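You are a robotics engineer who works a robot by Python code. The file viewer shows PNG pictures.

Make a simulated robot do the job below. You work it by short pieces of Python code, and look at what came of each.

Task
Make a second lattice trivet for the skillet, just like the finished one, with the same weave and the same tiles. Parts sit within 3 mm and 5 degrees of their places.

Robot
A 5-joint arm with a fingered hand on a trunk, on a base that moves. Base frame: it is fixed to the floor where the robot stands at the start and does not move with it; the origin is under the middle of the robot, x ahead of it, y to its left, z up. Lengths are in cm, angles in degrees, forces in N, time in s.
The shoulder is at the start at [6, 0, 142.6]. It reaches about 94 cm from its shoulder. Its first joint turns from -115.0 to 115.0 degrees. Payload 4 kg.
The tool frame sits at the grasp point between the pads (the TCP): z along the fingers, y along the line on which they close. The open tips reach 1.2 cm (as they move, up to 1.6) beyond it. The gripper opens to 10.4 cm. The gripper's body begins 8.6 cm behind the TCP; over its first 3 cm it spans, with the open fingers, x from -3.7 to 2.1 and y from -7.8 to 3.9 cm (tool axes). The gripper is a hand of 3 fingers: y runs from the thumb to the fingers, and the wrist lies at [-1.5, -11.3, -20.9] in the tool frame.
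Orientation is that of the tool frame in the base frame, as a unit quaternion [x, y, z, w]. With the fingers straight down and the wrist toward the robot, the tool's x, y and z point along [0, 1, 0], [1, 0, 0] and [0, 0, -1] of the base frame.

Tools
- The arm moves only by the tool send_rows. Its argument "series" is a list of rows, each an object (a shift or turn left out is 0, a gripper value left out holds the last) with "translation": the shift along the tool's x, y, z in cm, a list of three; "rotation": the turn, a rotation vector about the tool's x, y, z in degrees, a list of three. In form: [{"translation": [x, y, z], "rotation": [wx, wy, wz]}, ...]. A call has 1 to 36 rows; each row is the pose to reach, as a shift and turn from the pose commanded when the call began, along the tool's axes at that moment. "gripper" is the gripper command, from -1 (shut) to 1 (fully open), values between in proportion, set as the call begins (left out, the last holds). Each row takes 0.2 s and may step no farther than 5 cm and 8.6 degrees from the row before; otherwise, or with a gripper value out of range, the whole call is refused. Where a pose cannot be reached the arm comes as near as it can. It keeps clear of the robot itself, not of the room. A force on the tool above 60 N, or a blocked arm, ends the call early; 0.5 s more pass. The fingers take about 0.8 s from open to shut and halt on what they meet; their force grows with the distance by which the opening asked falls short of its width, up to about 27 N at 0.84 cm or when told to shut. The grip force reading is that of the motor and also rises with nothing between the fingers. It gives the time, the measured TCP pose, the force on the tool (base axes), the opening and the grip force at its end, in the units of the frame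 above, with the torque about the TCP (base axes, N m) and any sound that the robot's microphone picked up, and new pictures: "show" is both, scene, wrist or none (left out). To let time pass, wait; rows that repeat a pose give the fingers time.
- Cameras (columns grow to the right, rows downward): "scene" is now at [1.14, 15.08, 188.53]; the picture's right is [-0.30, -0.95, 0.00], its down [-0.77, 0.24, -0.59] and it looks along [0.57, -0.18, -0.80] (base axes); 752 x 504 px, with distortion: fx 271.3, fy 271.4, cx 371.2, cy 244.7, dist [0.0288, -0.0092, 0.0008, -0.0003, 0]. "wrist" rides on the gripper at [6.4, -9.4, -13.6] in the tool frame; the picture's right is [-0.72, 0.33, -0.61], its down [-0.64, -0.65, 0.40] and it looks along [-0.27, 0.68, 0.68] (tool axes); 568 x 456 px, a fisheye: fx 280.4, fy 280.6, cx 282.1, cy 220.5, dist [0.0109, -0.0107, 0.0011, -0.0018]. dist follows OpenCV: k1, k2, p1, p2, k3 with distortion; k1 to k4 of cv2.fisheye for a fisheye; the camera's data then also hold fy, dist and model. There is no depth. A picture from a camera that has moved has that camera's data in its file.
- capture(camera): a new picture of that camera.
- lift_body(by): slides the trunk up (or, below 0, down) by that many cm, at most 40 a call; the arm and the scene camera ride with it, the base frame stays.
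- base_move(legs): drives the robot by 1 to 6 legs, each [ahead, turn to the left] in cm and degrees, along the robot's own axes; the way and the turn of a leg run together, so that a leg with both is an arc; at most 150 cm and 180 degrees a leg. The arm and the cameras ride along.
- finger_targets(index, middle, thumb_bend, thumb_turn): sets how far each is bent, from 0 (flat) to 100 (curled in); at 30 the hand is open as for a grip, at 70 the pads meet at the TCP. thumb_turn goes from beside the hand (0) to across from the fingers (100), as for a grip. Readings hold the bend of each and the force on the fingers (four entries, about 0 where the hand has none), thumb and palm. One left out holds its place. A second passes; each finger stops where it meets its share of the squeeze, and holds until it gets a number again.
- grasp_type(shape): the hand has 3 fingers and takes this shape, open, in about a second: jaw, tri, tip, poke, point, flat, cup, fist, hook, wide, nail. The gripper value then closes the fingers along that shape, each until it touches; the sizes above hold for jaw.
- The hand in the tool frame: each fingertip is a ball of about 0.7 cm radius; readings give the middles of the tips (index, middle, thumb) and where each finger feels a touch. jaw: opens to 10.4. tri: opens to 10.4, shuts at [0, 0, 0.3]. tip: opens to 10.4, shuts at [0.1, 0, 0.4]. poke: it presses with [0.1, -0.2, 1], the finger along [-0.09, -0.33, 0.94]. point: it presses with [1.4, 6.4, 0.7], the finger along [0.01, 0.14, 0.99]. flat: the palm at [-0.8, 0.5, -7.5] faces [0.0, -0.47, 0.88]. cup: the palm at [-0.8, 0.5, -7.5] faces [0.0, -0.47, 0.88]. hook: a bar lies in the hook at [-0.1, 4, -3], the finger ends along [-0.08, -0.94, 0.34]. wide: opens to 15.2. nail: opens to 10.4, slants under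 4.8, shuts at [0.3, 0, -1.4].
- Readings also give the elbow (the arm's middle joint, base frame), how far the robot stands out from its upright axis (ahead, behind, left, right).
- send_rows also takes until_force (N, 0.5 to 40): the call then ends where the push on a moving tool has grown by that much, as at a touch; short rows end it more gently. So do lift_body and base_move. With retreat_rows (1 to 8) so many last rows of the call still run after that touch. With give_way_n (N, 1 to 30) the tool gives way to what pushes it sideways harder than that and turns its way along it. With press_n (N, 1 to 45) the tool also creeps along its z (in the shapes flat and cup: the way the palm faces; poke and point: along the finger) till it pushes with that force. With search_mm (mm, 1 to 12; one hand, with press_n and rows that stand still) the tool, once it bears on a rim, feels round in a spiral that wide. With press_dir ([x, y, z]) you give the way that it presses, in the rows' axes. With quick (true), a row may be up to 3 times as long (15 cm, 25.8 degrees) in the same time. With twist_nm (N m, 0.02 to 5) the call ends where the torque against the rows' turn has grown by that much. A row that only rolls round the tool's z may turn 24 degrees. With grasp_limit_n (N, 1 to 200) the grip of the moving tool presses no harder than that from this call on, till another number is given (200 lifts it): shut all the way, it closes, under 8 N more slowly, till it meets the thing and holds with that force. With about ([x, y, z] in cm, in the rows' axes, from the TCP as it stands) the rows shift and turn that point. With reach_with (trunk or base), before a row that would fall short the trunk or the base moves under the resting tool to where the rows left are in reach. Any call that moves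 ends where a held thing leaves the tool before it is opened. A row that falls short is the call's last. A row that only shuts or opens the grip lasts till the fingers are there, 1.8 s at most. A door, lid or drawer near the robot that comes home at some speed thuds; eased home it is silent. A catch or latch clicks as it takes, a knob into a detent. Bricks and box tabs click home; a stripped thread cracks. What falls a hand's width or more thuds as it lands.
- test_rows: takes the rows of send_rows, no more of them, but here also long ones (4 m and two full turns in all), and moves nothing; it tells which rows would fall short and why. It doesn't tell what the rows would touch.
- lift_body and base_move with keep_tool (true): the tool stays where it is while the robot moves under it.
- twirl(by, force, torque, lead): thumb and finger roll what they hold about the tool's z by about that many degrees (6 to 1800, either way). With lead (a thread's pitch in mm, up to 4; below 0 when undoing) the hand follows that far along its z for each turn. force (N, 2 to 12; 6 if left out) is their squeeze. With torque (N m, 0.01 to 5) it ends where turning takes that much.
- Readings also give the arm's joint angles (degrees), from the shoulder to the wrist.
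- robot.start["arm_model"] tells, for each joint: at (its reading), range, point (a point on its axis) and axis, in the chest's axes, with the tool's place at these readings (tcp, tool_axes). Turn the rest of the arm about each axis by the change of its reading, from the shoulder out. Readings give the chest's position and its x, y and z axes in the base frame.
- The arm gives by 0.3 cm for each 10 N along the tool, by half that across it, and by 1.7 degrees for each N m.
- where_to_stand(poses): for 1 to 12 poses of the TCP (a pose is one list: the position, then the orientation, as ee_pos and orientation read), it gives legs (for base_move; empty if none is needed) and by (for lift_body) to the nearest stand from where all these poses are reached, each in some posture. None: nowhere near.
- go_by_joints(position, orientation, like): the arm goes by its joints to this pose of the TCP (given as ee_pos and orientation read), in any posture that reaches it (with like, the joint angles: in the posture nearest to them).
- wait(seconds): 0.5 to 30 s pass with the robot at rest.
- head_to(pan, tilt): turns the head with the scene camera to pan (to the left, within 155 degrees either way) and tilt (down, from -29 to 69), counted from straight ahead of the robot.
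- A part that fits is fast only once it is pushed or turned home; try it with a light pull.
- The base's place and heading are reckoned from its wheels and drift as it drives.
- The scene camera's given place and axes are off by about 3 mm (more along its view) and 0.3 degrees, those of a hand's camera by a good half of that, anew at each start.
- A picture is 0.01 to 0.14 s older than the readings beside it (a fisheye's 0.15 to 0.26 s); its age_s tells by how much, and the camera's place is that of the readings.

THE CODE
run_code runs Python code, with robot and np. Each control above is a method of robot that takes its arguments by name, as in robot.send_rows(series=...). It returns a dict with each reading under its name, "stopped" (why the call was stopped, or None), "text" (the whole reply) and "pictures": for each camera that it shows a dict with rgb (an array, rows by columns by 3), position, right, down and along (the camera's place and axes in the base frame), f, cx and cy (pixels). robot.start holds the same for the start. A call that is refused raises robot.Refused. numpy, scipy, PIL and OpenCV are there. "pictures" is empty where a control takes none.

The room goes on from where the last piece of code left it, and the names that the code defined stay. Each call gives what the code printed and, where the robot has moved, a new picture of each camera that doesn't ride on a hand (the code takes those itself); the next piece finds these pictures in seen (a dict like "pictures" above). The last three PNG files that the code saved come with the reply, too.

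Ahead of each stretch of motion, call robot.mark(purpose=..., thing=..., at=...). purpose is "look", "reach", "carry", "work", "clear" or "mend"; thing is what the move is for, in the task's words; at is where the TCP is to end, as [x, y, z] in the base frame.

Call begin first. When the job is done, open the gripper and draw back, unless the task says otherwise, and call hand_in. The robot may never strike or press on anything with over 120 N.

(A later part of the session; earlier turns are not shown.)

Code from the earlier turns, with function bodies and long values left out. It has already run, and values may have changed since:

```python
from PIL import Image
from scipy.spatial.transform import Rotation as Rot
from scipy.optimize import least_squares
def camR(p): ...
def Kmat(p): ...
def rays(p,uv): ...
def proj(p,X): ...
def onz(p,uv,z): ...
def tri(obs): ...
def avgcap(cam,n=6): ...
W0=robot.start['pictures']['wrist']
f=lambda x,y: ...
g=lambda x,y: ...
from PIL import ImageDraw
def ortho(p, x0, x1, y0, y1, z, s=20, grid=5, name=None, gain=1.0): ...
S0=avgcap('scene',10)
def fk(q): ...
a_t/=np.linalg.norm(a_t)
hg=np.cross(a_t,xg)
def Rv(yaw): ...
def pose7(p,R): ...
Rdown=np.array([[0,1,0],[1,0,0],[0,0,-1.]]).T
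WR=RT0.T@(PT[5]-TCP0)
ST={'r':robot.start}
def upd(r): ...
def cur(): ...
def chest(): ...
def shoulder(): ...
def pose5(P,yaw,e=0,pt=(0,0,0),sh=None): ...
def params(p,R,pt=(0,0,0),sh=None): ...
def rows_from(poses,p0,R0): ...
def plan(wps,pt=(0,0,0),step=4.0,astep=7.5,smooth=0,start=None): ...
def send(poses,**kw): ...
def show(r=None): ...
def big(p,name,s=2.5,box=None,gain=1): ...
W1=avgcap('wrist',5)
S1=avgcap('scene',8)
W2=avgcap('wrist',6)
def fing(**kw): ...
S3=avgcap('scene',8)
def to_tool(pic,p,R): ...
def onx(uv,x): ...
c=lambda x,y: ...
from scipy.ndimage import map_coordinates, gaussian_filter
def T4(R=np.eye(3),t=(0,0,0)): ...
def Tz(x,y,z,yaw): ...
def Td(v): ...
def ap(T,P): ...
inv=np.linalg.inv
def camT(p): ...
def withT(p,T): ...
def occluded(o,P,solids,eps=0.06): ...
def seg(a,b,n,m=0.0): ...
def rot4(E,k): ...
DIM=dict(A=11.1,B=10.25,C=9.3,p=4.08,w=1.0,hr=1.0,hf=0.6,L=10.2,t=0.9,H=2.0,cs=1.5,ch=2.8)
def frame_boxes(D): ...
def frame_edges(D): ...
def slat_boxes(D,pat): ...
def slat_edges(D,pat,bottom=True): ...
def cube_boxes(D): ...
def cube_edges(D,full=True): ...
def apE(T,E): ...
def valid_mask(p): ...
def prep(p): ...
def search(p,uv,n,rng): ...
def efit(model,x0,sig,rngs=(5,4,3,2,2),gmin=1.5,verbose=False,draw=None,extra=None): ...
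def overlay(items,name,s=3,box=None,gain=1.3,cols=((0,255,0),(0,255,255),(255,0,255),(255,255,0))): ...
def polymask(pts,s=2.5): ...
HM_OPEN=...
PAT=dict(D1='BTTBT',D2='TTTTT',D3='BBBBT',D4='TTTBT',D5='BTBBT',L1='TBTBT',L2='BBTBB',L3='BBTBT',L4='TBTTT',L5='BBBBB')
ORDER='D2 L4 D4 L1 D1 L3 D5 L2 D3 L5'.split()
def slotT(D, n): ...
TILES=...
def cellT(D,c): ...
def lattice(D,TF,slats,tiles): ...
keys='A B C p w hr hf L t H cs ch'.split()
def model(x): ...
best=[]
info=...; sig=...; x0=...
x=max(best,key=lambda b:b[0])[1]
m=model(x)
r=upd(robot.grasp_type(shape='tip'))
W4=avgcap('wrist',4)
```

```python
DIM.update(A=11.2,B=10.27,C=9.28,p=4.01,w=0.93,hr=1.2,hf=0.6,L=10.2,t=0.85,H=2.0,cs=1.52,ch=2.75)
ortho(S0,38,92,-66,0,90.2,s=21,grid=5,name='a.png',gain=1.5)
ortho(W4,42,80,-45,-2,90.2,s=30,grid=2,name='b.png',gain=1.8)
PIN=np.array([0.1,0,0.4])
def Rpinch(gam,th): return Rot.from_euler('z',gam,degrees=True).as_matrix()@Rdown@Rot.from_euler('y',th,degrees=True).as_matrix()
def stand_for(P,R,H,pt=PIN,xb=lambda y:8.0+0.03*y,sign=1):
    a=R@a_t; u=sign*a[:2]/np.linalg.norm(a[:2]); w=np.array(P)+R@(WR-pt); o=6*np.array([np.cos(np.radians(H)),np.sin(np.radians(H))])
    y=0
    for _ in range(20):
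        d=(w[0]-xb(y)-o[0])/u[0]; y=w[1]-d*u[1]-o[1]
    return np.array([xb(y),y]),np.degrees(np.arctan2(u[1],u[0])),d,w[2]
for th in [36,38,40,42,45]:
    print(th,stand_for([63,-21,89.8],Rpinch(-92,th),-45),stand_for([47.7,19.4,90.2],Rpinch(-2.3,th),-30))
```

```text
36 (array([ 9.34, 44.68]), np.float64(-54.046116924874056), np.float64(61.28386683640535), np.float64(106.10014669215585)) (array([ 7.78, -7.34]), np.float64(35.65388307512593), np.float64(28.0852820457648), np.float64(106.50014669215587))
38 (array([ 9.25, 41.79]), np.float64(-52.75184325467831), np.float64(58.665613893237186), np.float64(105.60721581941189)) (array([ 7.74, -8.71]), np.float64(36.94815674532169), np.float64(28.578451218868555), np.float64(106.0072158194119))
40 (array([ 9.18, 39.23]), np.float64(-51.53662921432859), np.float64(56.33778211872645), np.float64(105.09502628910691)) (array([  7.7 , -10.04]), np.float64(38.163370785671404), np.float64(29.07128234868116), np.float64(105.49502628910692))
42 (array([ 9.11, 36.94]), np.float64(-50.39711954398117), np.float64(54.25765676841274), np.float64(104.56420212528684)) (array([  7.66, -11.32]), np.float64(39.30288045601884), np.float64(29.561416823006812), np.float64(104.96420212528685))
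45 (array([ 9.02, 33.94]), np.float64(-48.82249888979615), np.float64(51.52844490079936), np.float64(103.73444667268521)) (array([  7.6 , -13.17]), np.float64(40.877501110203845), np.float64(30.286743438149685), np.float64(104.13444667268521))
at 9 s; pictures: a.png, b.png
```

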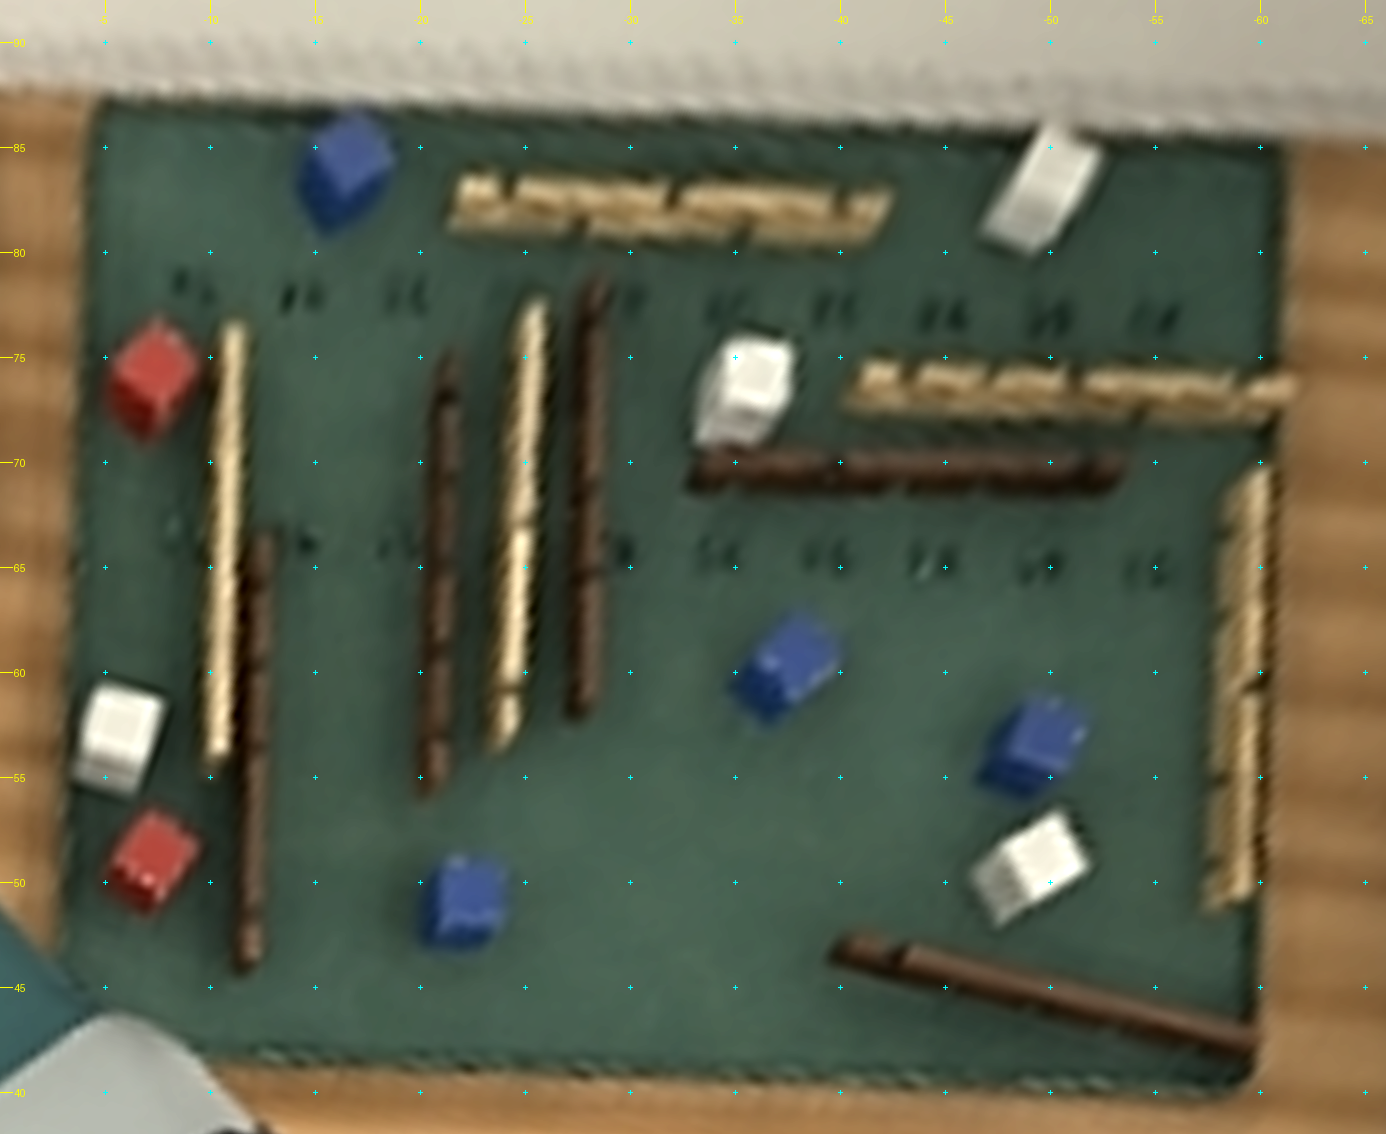

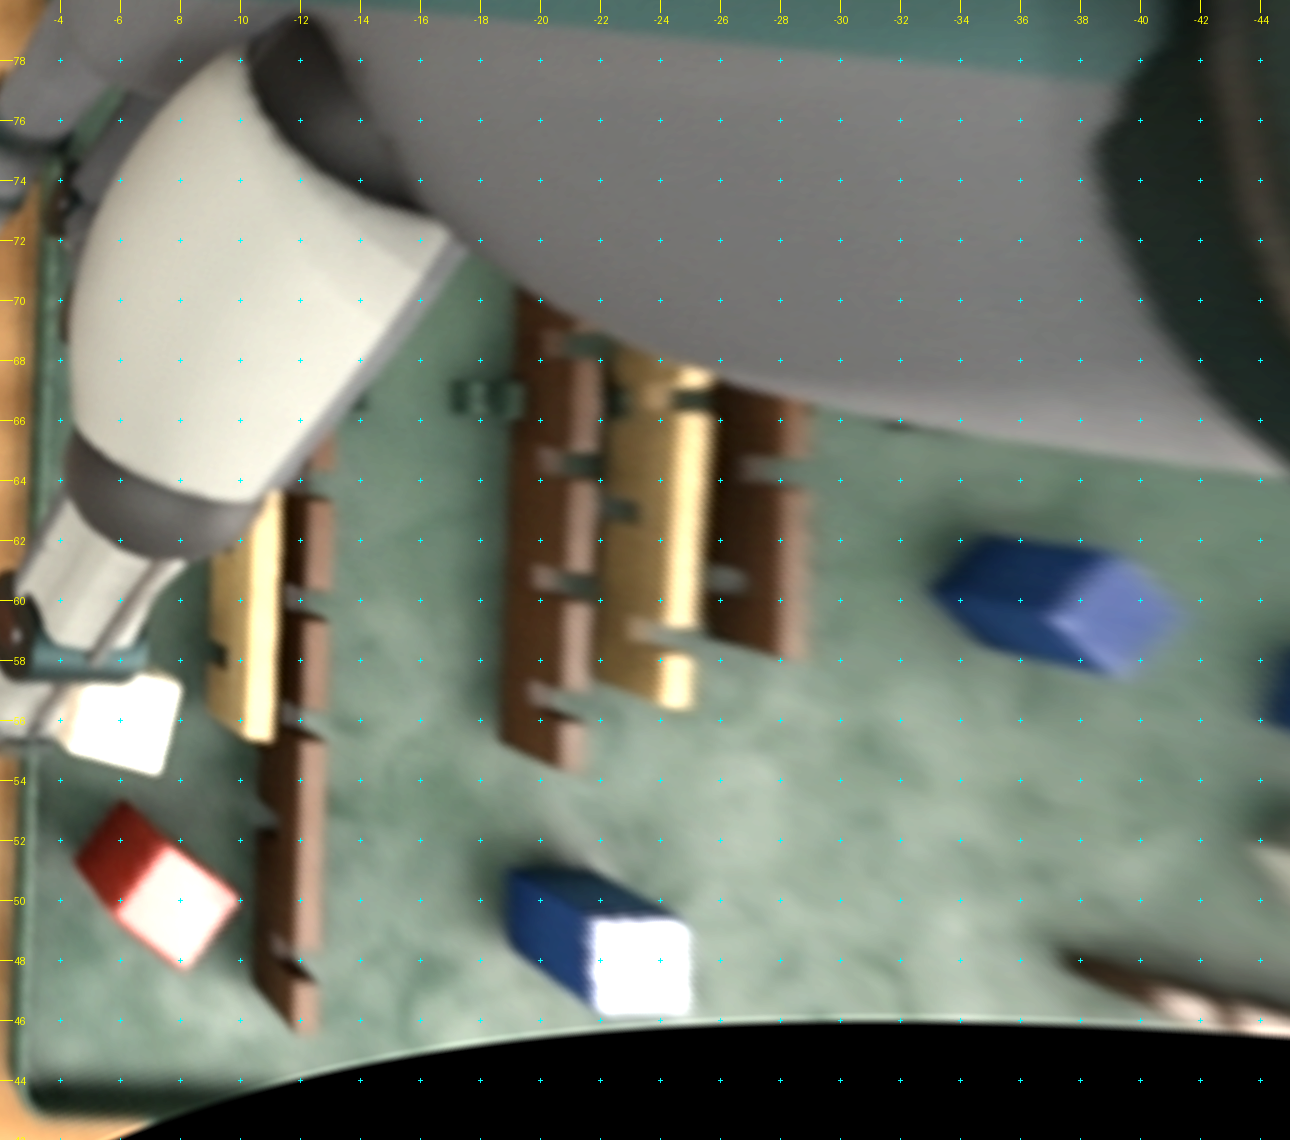

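```python
def base():
    b=ST['r']['robot x, y, heading']; return np.array(b,float)
def gval(w): return float(np.clip(w/5.2-1,-1,1))
def wrap(a): return (a+180)%360-180
def legs_to(x,y,H,reverse=False,b=None):
    b=base() if b is None else b; d=np.array([x,y])-b[:2]; h=np.degrees(np.arctan2(d[1],d[0])); L=np.linalg.norm(d)
    if reverse: h=wrap(h+180); L=-L
    legs=[[0,float(wrap(h-b[2]))],[float(L),0],[0,float(wrap(H-h))]]
    return [l for l in legs if abs(l[0])>0.3 or abs(l[1])>0.7]
TH=34
st=stand_for([62.7,-21.1,90],Rpinch(-92.5,TH),-30); print(st)
R=Rpinch(-36.6,TH); P,yaw,e,az,_=params(np.array([48,0,128])-R@PIN,R,PIN); print(P,yaw,e,az)
ps=plan([([50,0,127],yaw,e)],PIN); print(len(ps),robot.test_rows(series=rows_from(ps,*cur()))['text'])
print(legs_to(*st[0],-30))
robot.mark(purpose='reach',thing='first dark slat',at=[62.7,-21.1,90])
r=send(ps,gripper=gval(2.2)); show()
r=upd(robot.base_move(legs=legs_to(*st[0],-30))); print(r['stopped'],base()); show()
```

```text
(array([ 9.38, 46.11]), np.float64(-55.922754053331715), np.float64(63.11902063270879), np.float64(106.77321834700055))
[ 48.   0. 128.] -51.04779812808519 48.202821307917866 -8.846010015761443
9 every row is in reach
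fingertips at the last pose, as now bent (base frame): [[54.6, -3.4, 127.0], [47.5, -2.1, 130.5], [45.5, 4.1, 126.8]]
[[0, 78.46871138167177], [47.238683923259906, 0], [0, -108.46871138167178]]
{'t': 13.6, 'ee_pos': [49.85, 0.32, 127.03], 'ft_force': [0.3, 0.0, 0.7], 'bend': [61.0, 93.0, 62.0, 100.0], 'finger forces': [0.1, 0.1, 0.0, 0.0, 0.0, 0.0], 'fingertips': [[0.05, 1.82, 0.34], [-0.93, -0.38, -4.73], [0.07, -1.91, 0.28]], 'joint angles': [4.3, 11.3, 0.0, 146.8, 0.0, -26.3, 46.6], 'stands out': [52.9, 28.6, 32.6, 32.6]}
params (array([ 49.85,   0.32, 127.03]), np.float64(-50.98841819758627), np.float64(48.39182355260532), np.float64(-4.325127809798743), np.float64(26.95348119471864))
stopped in leg 2: the robot was blocked (the scanner: something stands in the base's way); the commanded pose is now the measured one [ 7.87 28.05 74.3 ]
{'t': 23.5, 'ee_pos': [21.33, 76.13, 126.85], 'ft_force': [0.6, -0.1, -0.2], 'bend': [61.0, 93.0, 62.0, 100.0], 'finger forces': [0.1, 0.1, 0.0, 0.0, 0.0, 0.0], 'fingertips': [[0.05, 1.82, 0.34], [-0.93, -0.38, -4.73], [0.07, -1.91, 0.28]], 'joint angles': [4.3, 11.2, 0.0, 146.7, 0.0, -26.1, 46.2], 'stands out': [52.9, 28.6, 32.6, 32.6]}
params (array([ 21.33,  76.13, 126.85]), np.float64(23.697860205381886), np.float64(48.33277016302797), np.float64(69.7233867267665), np.float64(27.093067458452694))
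at 23 s; pictures: scene
```

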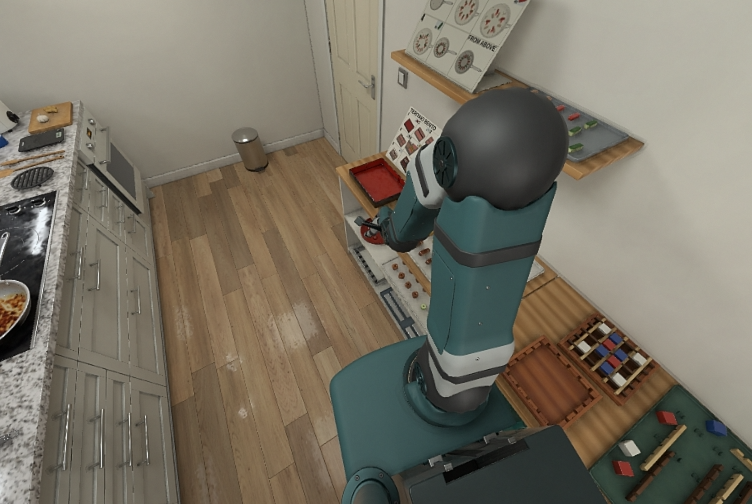

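```python
print(ST['r']['text'])
S5=avgcap('scene',8)
TF=Tz(51.68,17.31,88.65,-2.3); TM=Tz(76.83,12.26,88.65,0.22)
def static_model(slats=(),tiles=()):
    E1,s1=lattice(DIM,TF,slats,tiles); E2,s2=lattice(DIM,TM,ORDER,TILES); return np.vstack([E1,E2]),s1+s2
ortho(S5,35,95,-40,45,90,s=14,name='a.png',gain=1.3)
ortho(S5,-80,70,20,200,3,s=7,grid=10,name='b.png',gain=1.3)
ortho(S1,10,70,-90,130,3,s=7,grid=10,name='c.png',gain=1.3)
```

```text
t: 23.5
ee_pos: [21.33, 76.13, 126.85]
orientation: [0.444, 0.851, 0.136, -0.245]
ft_force: [0.6, -0.1, -0.2]
ft_torque: [0.0, -0.01, 0.02]
grip_width: 2.28
grasp_force: 0.0
shape: tip
bend: [61.0, 93.0, 62.0, 100.0]
finger forces: [0.1, 0.1, 0.0, 0.0, 0.0, 0.0]
fingertips: [[0.05, 1.82, 0.34], [-0.93, -0.38, -4.73], [0.07, -1.91, 0.28]]
joint angles: [4.3, 11.2, 0.0, 146.7, 0.0, -26.1, 46.2]
elbow: [13.16, 43.37, 175.17]
trunk travel left (down, up): [-93.9, 5.1]
robot x, y, heading: [7.87, 28.05, 74.3]
stands out: [52.9, 28.6, 32.6, 32.6]
chest position: [7.88, 28.07, 142.47]
chest axes: [[0.2737, 0.9618, 0.0], [-0.9618, 0.2737, -0.0001], [-0.0001, 0.0, 1.0]]
head pan, tilt: [-17.4, 53.5]
stops so far: 1
stopped in leg 2: the robot was blocked (the scanner: something stands in the base's way); the commanded pose is now the measured one
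at 23 s; pictures: a.png, b.png, c.png
```

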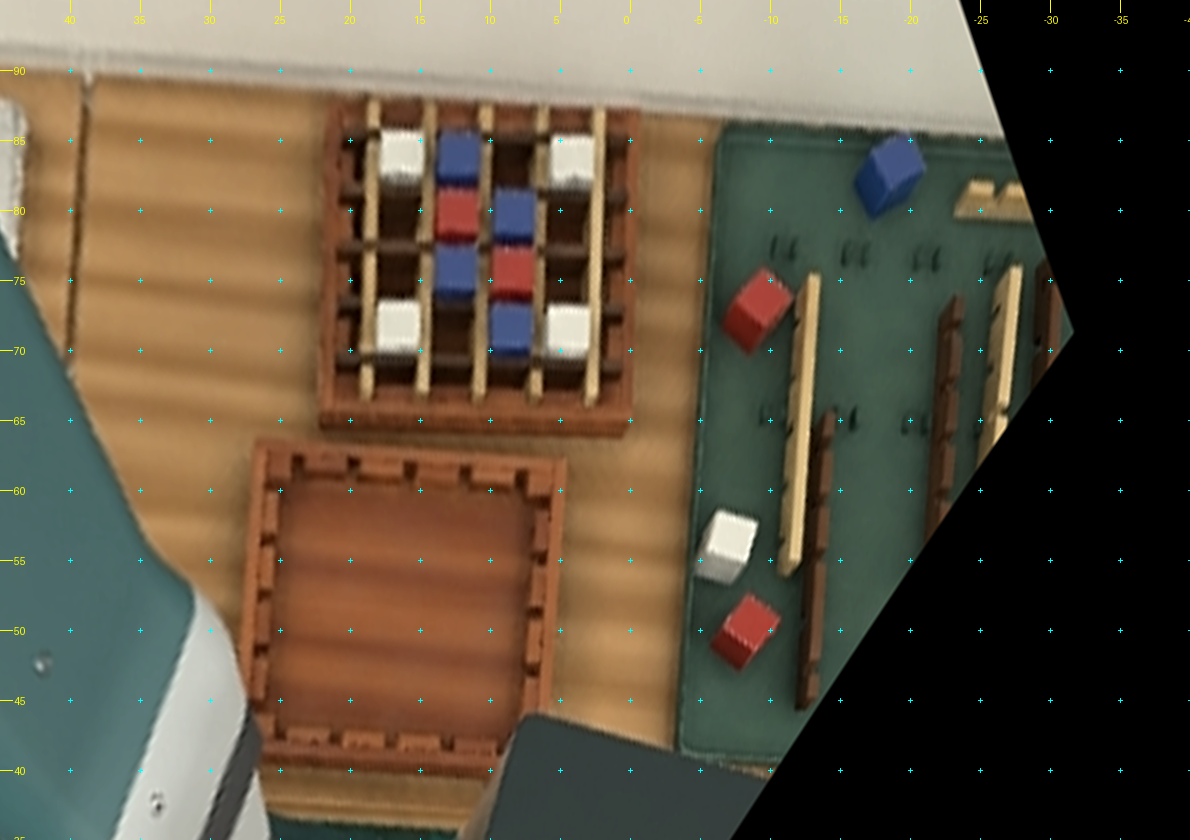

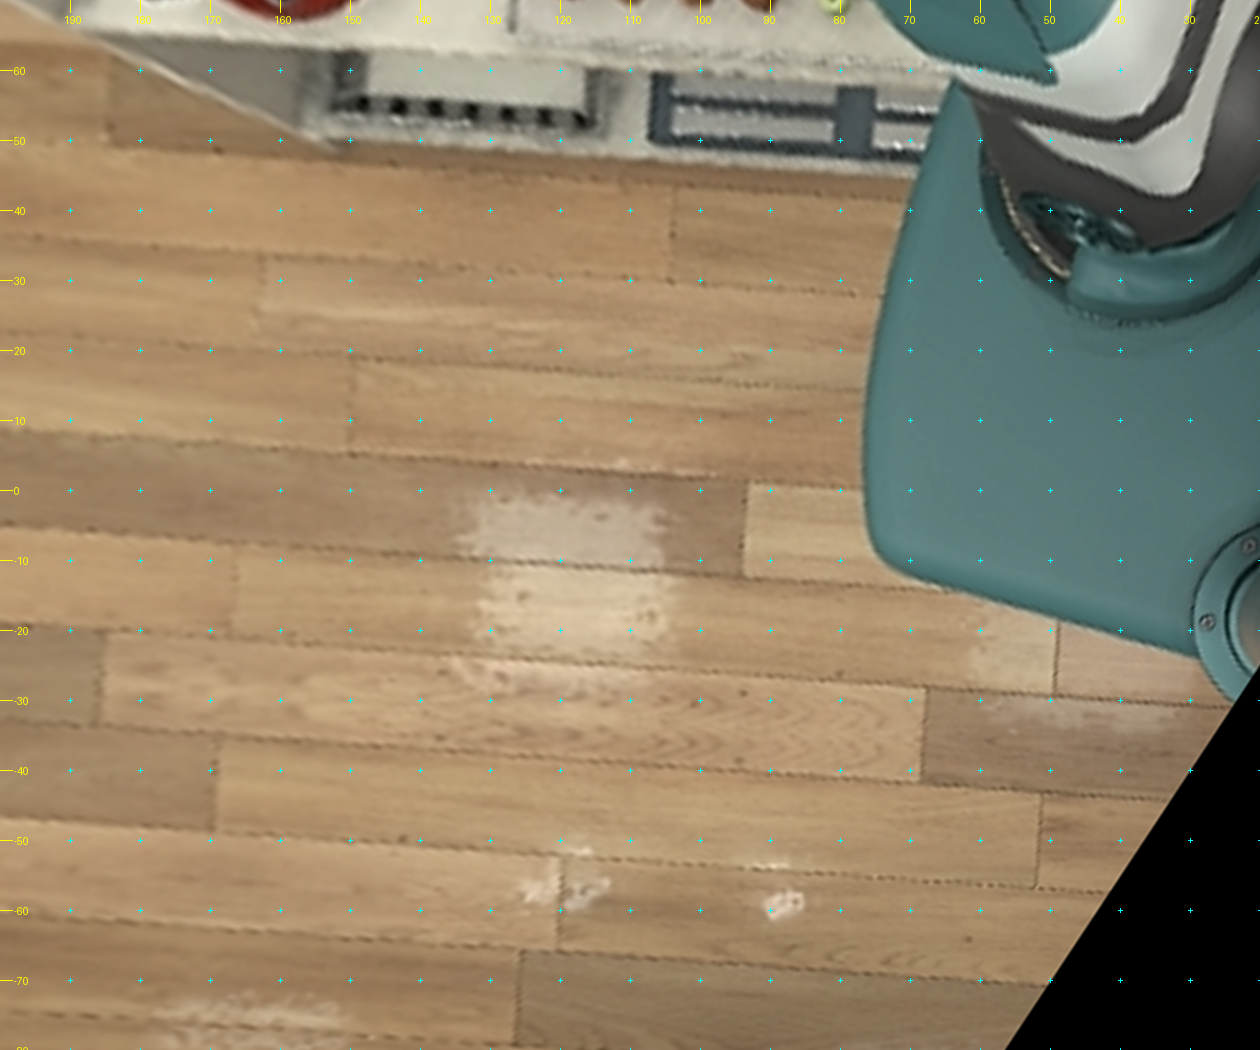

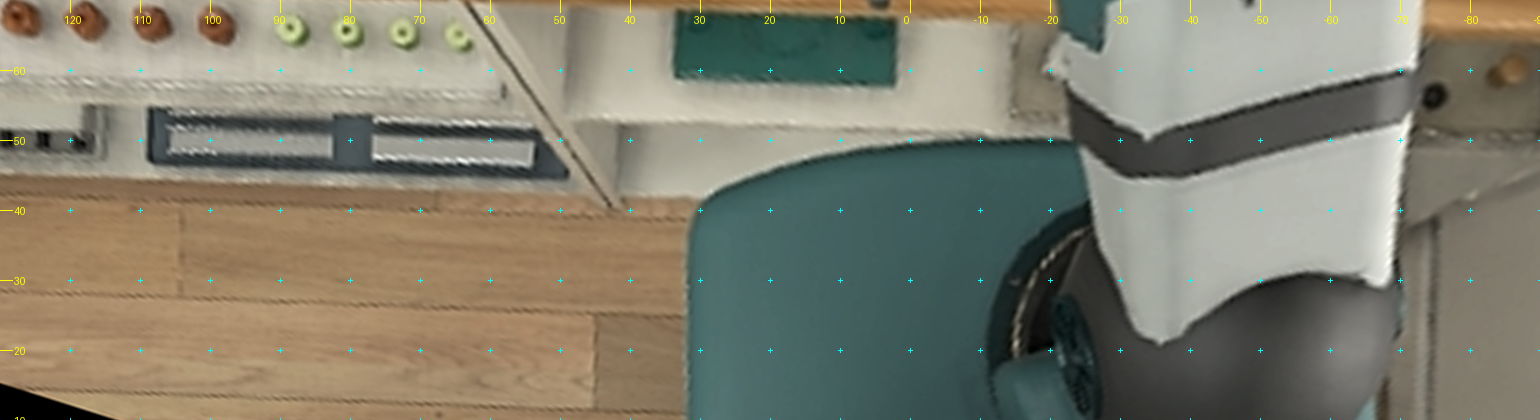

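```python
WO=np.eye(4)   # world <- reported base frame
PLACED=[]; TILED=[]
def Tb(b): return Tz(b[0],b[1],0,b[2])
def xyh(T): return np.array([T[0,3],T[1,3],np.degrees(np.arctan2(T[1,0],T[0,0]))])
def gradmap(p):
    if 'gm' not in p:
        im=gaussian_filter(p['rgb'].astype(float)**0.8,(1,1,0)); gx=np.gradient(im,axis=1); gy=np.gradient(im,axis=0)
        Jxx=(gx*gx).sum(2); Jyy=(gy*gy).sum(2); Jxy=(gx*gy).sum(2); n=Jxx+Jyy+4.0; m=valid_mask(p)
        p['gm']=np.stack([(Jxx-Jyy)/n*m,2*Jxy/n*m],-1)
    return p['gm']
def score(p,E):
    g=gradmap(p); uv=proj(p,E[:,:3]); t=proj(p,E[:,:3]+.05*E[:,3:])-uv; a=2*np.arctan2(t[:,1],t[:,0])
    c=[uv[:,1],uv[:,0]]
    return -(map_coordinates(g[...,0],c,order=1)*np.cos(a)+map_coordinates(g[...,1],c,order=1)*np.sin(a)).mean()
def coarse(p,E,sol,c,rx=2.5,ryaw=2.0,st=0.3,syaw=1.0,nmax=500):
    E=E[~occluded(p['position'],E[:,:3],sol)]; E=E[::max(1,len(E)//nmax)]; best=(-9,None)
    for yw in np.arange(-ryaw,ryaw+.01,syaw):
        for dx in np.arange(-rx,rx+.01,st):
            for dy in np.arange(-rx,rx+.01,st):
                T=Tz(c[0]+dx,c[1]+dy,0,yw)@Tz(-c[0],-c[1],0,0); s=score(p,apE(T,E))
                if s>best[0]: best=(s,T)
    return best
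# scene camera mount correction from a picture at the start place
E,sol=static_model(); prep(S3)
xs,info=efit(lambda x:[(withT(S3,camT(S3)@Td(x)),E,sol)],np.zeros(6),[.4,.4,.5,.3,.3,.3],rngs=(2,2,1.5,1.5),verbose=True); print(xs); SC=Td(xs)
def loc_scene(S=None,rx=3,draw=None):
    global WO
    S=S or avgcap('scene',5); prep(S); gradmap(S); E,sol=static_model(PLACED,TILED)
    p=withT(S,WO@camT(S)@SC); s,T=coarse(p,E,sol,(64,15),rx=rx,st=0.4,ryaw=2,syaw=1); W1_=inv(T)@WO
    f=lambda x:Tz(64+x[0],15+x[1],x[3],x[2])@Tz(-64,-15,0,0)@W1_
    x,info=efit(lambda x:[(withT(S,f(x)@camT(S)@SC),E,sol)],np.zeros(4),[1,1,1,.3],rngs=(2,1.5,1.5))
    x[3]=0; WO=f(x); print('loc score %.2f inl %.2f'%(s,info['inl']),'WO',xyh(WO),'base true',xyh(WO@Tb(base())))
    if draw: overlay([(withT(S,WO@camT(S)@SC),E,sol)],draw)
    return S
loc_scene(S5,draw='a.png');
```

```text
n 1590 med 0.20 inl 0.90
[ 0.14  0.52 -0.8   0.16  0.17  0.13]
loc score 0.63 inl 0.86 WO [0.37 0.17 1.86] base true [ 7.32 28.46 76.16]
at 23 s; pictures: a.png
```

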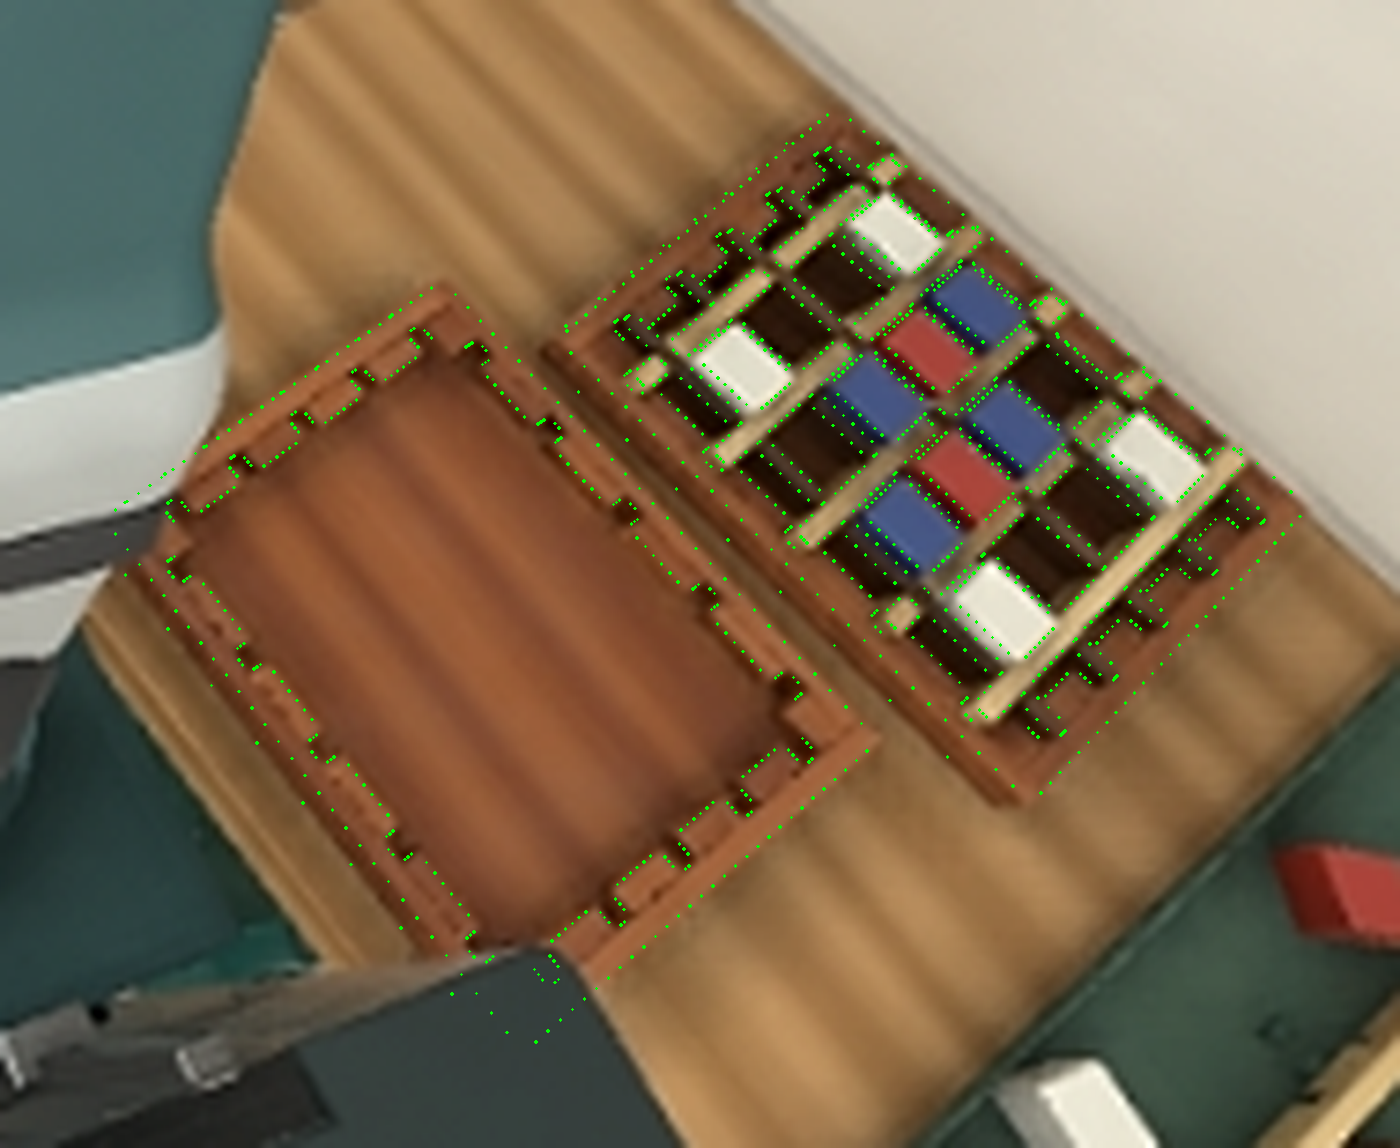

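```python
DIM.update(hr=1.0,H=2.0,ch=2.7)
TF=Tz(51.6,17.3,88.5,-2.3); TM=Tz(76.8,12.28,88.4,0.2)
lane=lambda y:4.9+0.031*y
def btrue(): return xyh(WO@Tb(base()))
for th in [34,35,36,37]: print(th,stand_for([62.7,-21.1,90],Rpinch(-92.5,th),-15,xb=lane))
TH=36
st=stand_for([62.7,-21.1,90],Rpinch(-92.5,TH),-15,xb=lane)
legs=legs_to(*st[0],-15,b=btrue()); print(legs)
robot.mark(purpose='reach',thing='first dark slat',at=[62.7,-21.1,90])
r=upd(robot.base_move(legs=legs)); print(r['stopped'],base(),btrue())
r=upd(robot.lift_body(by=-25)); show()
S6=loc_scene(draw='a.png',rx=4)
```

```text
34 (array([ 6.39, 48.19]), np.float64(-55.922754053331715), np.float64(67.38422185904042), np.float64(106.77321834700055))
35 (array([ 6.34, 46.42]), np.float64(-55.223937577398694), np.float64(65.78254175629873), np.float64(106.53920152007913))
36 (array([ 6.29, 44.76]), np.float64(-54.54611692487406), np.float64(64.28014044556315), np.float64(106.30014669215586))
37 (array([ 6.24, 43.21]), np.float64(-53.88888911526269), np.float64(62.86854801283453), np.float64(106.05612668164709))
[[0, 17.478956748071113], [16.333297481252625, 0], [0, -108.64118356981623]]
stopped in leg 1: the robot was blocked (the scanner: something stands in the base's way); the commanded pose is now the measured one [ 7.59 28.15 76.7 ] [ 7.04 28.55 78.56]
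{'t': 29.9, 'ee_pos': [18.96, 76.73, 102.1], 'ft_force': [-0.4, 0.1, 0.5], 'bend': [61.0, 93.0, 62.0, 100.0], 'finger forces': [0.1, 0.1, 0.0, 0.0, 0.0, 0.0], 'fingertips': [[0.05, 1.82, 0.34], [-0.93, -0.38, -4.73], [0.07, -1.91, 0.28]], 'joint angles': [4.3, 11.5, 0.0, 146.7, 0.0, -26.5, 46.2], 'stands out': [53.0, 28.6, 32.6, 32.6]}
params (array([ 18.96,  76.73, 102.1 ]), np.float64(26.31547789973132), np.float64(48.322256099056425), np.float64(72.43096491484995), np.float64(27.05229652280726))
loc score 0.62 inl 0.89 WO [0.33 0.17 2.  ] base true [ 6.93 28.57 78.7 ]
at 30 s; pictures: scene, a.png
```

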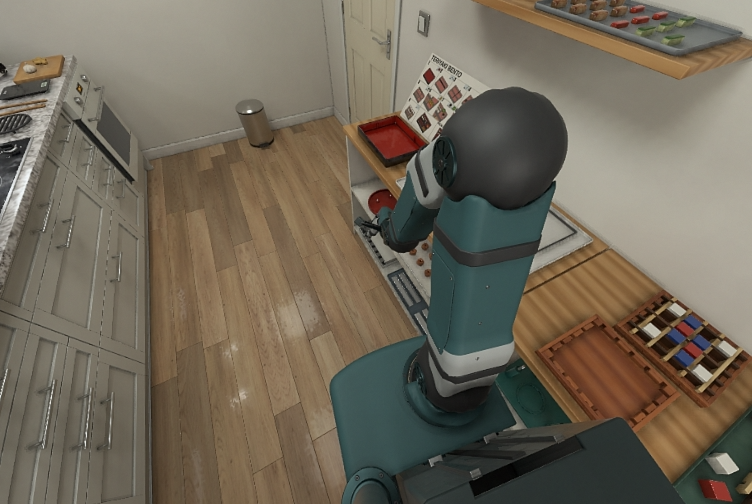

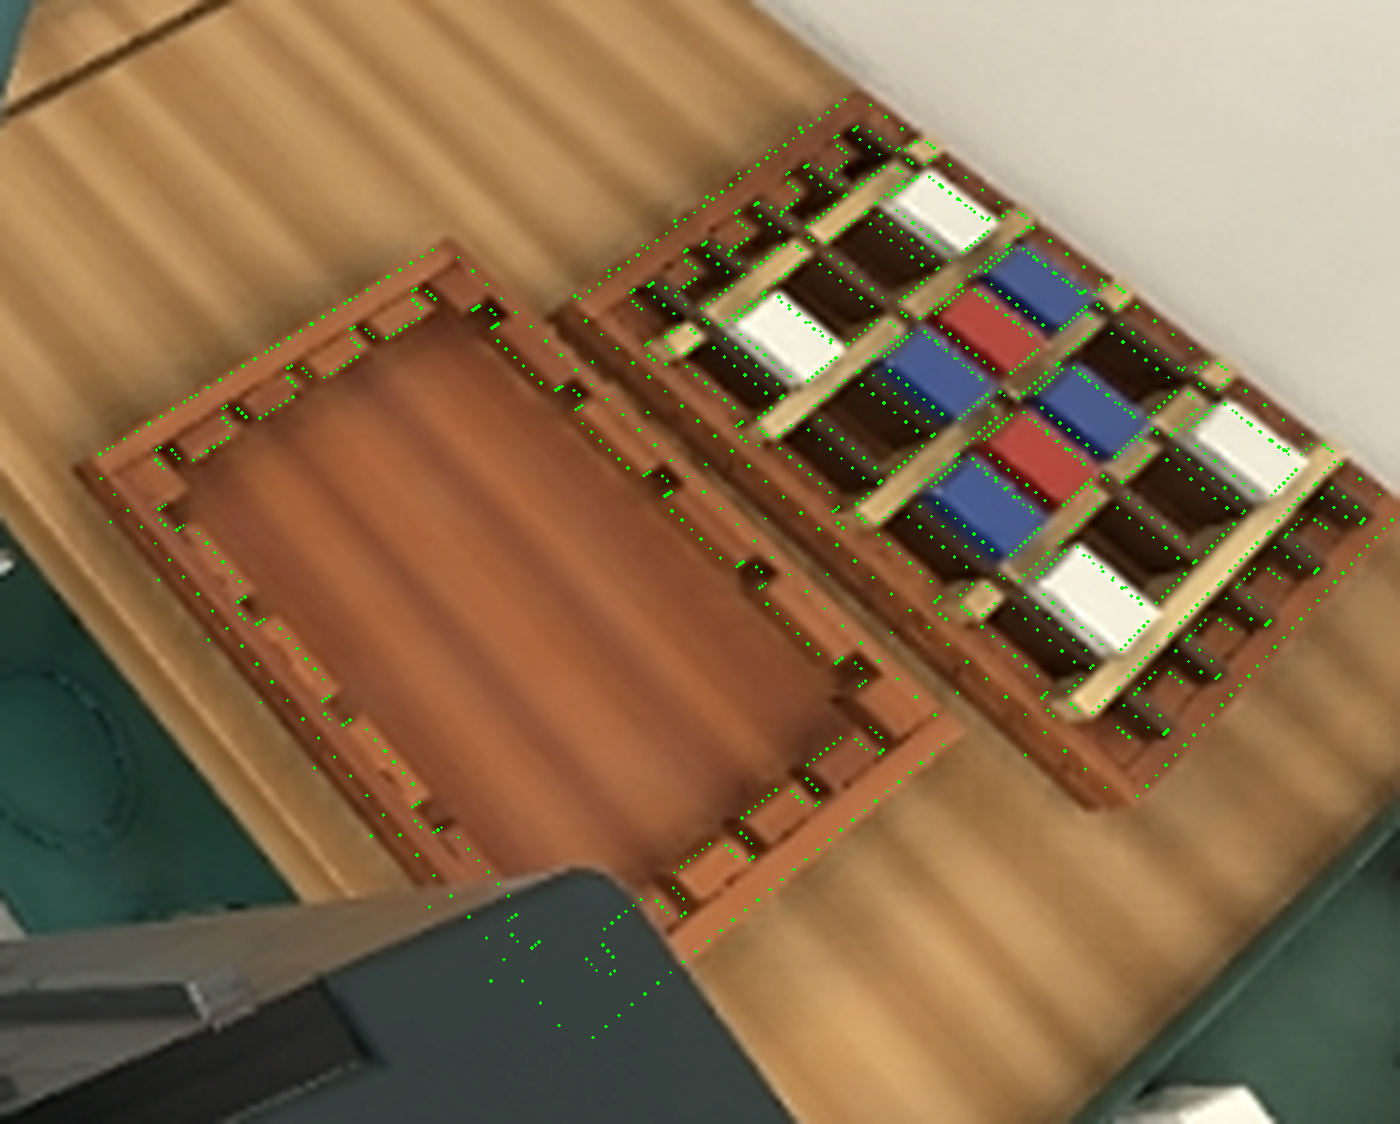

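```python
def sim_legs(b,legs):
    x,y,h=b; h=np.radians(h)
    for L,t in legs:
        t=np.radians(t)
        if abs(t)<1e-6: x+=L*np.cos(h); y+=L*np.sin(h)
        else: x+=L/t*(np.sin(h+t)-np.sin(h)); y-=L/t*(np.cos(h+t)-np.cos(h))
        h+=t
    return np.array([x,y,np.degrees(h)])
BL=[]
def bmove(legs):
    b0=btrue(); o0=base(); r=upd(robot.base_move(legs=[[float(a),float(b)] for a,b in legs]))
    print('legs',np.round(legs,1).tolist(),'stopped',r['stopped'],'plan',sim_legs(b0,legs),'odo',btrue()); BL.append((legs,b0,btrue())); return r
XS=lambda y:7.3+0.031*y   # stand line when facing the table
TH=36
st=stand_for([62.7,-21.1,90],Rpinch(-92.5,TH),0,xb=XS); print(st)
robot.mark(purpose='mend',thing='base lane, on the way to the first dark slat',at=[62.7,-21.1,90])
r=bmove([[-17,0],[0,12]])
```

```text
(array([ 8.53, 39.77]), np.float64(-54.54611692487406), np.float64(60.05693446537261), np.float64(106.30014669215586))
legs [[-17, 0], [0, 12]] stopped None plan [ 3.6 11.9 90.7] odo [ 3.85 11.56 90.2 ]
at 32 s; pictures: scene
```

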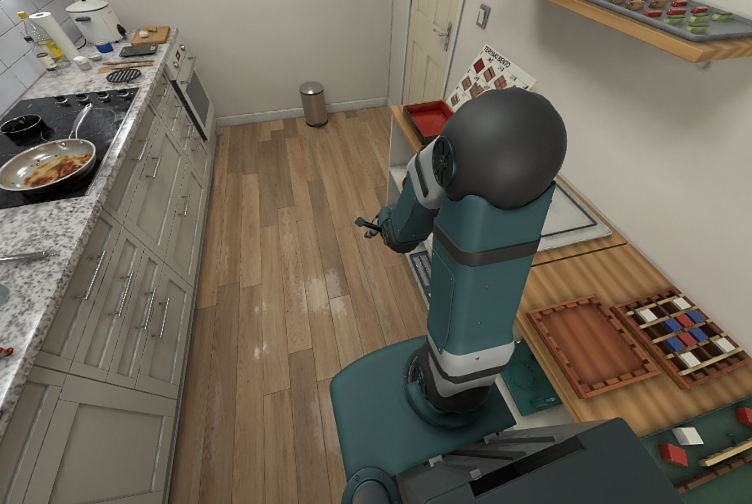

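```python
TH=34
st=stand_for([62.7,-21.1,90],Rpinch(-92.5,TH),-10,xb=XS); print(st)
b=btrue(); tgt=np.r_[st[0],-10]
sol_=least_squares(lambda v:sim_legs(b,[[v[0],0],[v[1],tgt[2]-b[2]]])[:2]-tgt[:2],[25,7]).x
robot.mark(purpose='reach',thing='first dark slat',at=[62.7,-21.1,90])
r=bmove([[sol_[0],0],[sol_[1],tgt[2]-b[2]]])
S7=loc_scene(draw='a.png',rx=4)
```

```text
(array([ 8.67, 44.15]), np.float64(-55.922754053331715), np.float64(63.12226667830881), np.float64(106.77321834700055))
legs [[28.4, 0.0], [7.3, -100.2]] stopped None plan [  8.67  44.15 -10.  ] odo [ 8.76 43.84 -8.2 ]
loc score 0.20 inl 0.71 WO [-1.14  0.18  0.2 ] base true [  8.66  43.56 -10.  ]
at 39 s; pictures: scene, a.png
```

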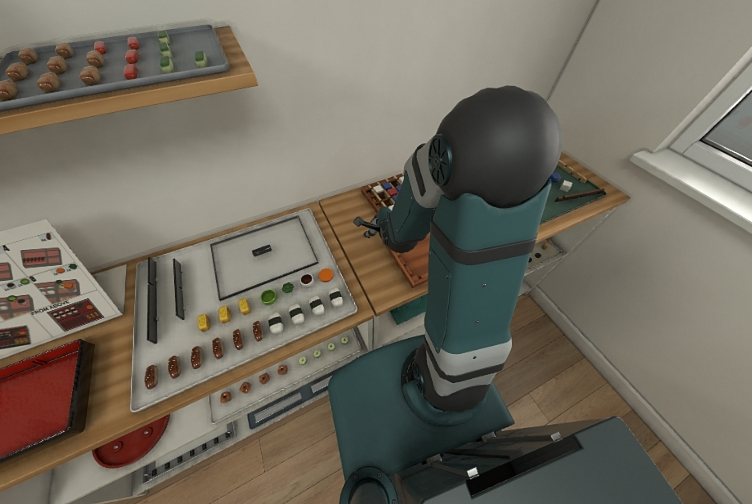

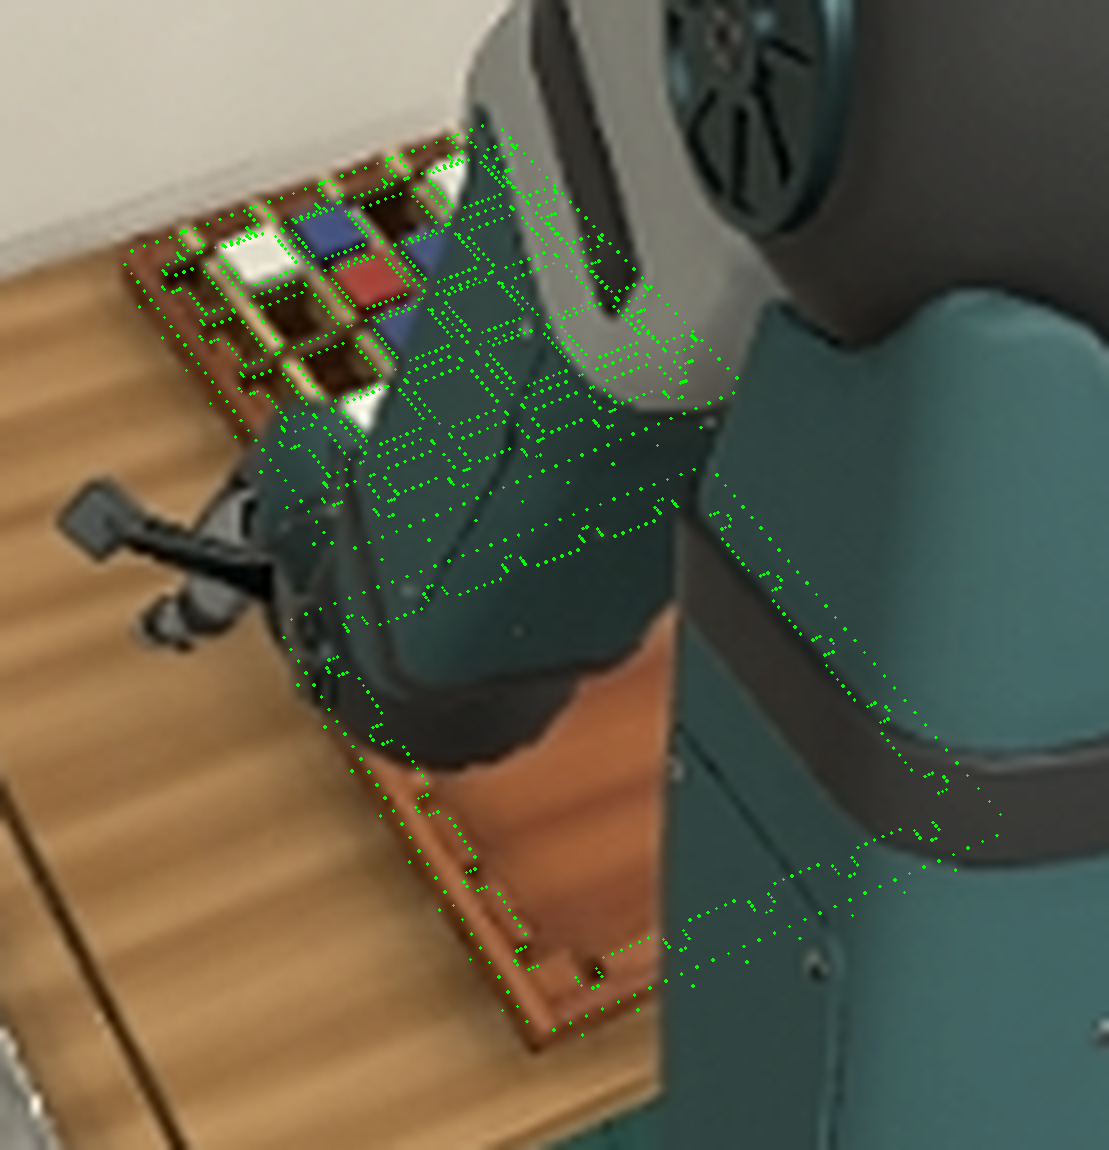

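```python
def solve5(P,Rd,u,wl=0.15,flip=False,pt=PIN,wp=1.0,wy=1.0):
    """nearest reachable tool pose to Rd with pt at P; u: the piece's long axis (lean about it is cheapest)"""
    sh=shoulder(); a=Rd@a_t; az=np.arctan2(P[1]-sh[1],P[0]-sh[0]); u=np.array(u,float); v=np.cross([0,0,1.],u)
    e0=np.degrees(np.arccos(-a[2]))*np.sign(a[0]*np.cos(az)+a[1]*np.sin(az))
    R0=Rot.from_rotvec(np.radians(e0)*np.array([-np.sin(az),np.cos(az),0])).as_matrix()@Rd; h=R0@hg; y0=np.degrees(np.arctan2(h[1],h[0]))
    def err(x):
        w=np.degrees(Rot.from_matrix(pose5(P,x[0],x[1],pt,sh)[1]@Rd.T).as_rotvec()); return np.array([w@u,w@v,w[2]])
    x=least_squares(lambda x:err(x)*[wl,wp,wy],[y0,e0]).x
    p,R=pose5(P,x[0],x[1],pt,sh); _,yaw,e,az,d=params(p,R,pt,sh)
    return yaw,e,err(x),d
def toO(P=None,R=None):
    Wi=inv(WO); return (ap(Wi,P) if P is not None else None),(Wi[:3,:3]@R if R is not None else None)
def uvec(a): return np.array([np.cos(np.radians(a)),np.sin(np.radians(a)),0])
def move(wps,hold=2,pt=PIN,step=4.0,astep=7.5,smooth=3,check=True,**kw):
    ps=plan(wps,pt,step,astep,smooth); ps=ps+[ps[-1]]*hold
    assert len(ps)<=36,len(ps)
    if check:
        t=robot.test_rows(series=rows_from(ps,*cur()))['text']
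        if not t.startswith('every row'): print(t); raise Exception('not in reach')
    r=send(ps,**kw); P,yaw,e,az,d=params(*cur(),pt)
    print('t %.1f'%r['t'],'at',P,'err',P-np.array(wps[-1][0]),'yaw %.2f e %.2f'%(wrap(yaw-wps[-1][1]),e-wps[-1][2]),'F',r.get('mean force',r['ft_force']),'ff',r['finger forces'],'w',r['grip_width'])
    return r
P,Rd=toO([62.7,-21.1,95.5],Rpinch(-92.5,TH))
yaw,e,er,d=solve5(P,Rd,uvec(-2.5)); print(yaw,e,er,d)
robot.mark(purpose='reach',thing='first dark slat',at=list(P))
r=move([(P,yaw,e)],hold=3)
W8=avgcap('wrist',6); big(W8,'a.png',2.5,gain=1.3)
S8=avgcap('scene',8); uv=proj(S8,P)[0].astype(int); big(S8,'b.png',10,(uv[0]-60,uv[1]-50,uv[0]+60,uv[1]+50),1.4); show()
```

```text
-104.45216068893606 48.30905982304775 [ 0.3  -0.01  0.01] 63.20521269963514
t 43.0 at [ 63.84 -21.84  95.15] err [ 0.07 -0.34 -0.35] yaw 0.15 e -0.09 F [0.07, -0.18, -0.27] ff [0.1, 0.0, 0.0, 0.0, 0.1, 0.0] w 2.28
{'t': 43.0, 'ee_pos': [63.53, -21.83, 95.43], 'ft_force': [-0.3, 0.7, -0.2], 'bend': [61.0, 93.0, 62.0, 100.0], 'finger forces': [0.1, 0.0, 0.0, 0.0, 0.1, 0.0], 'fingertips': [[0.05, 1.82, 0.34], [-0.93, -0.38, -4.73], [0.07, -1.91, 0.28]], 'joint angles': [45.7, 64.0, 0.0, 61.1, 0.0, 6.6, 48.3], 'stands out': [66.0, 28.6, 32.6, 59.9]}
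params (array([ 63.53, -21.83,  95.43]), np.float64(-104.29981546051337), np.float64(48.21652958146092), np.float64(-56.05319456336593), np.float64(63.57233884369898))
at 43 s; pictures: scene, a.png, b.png
```

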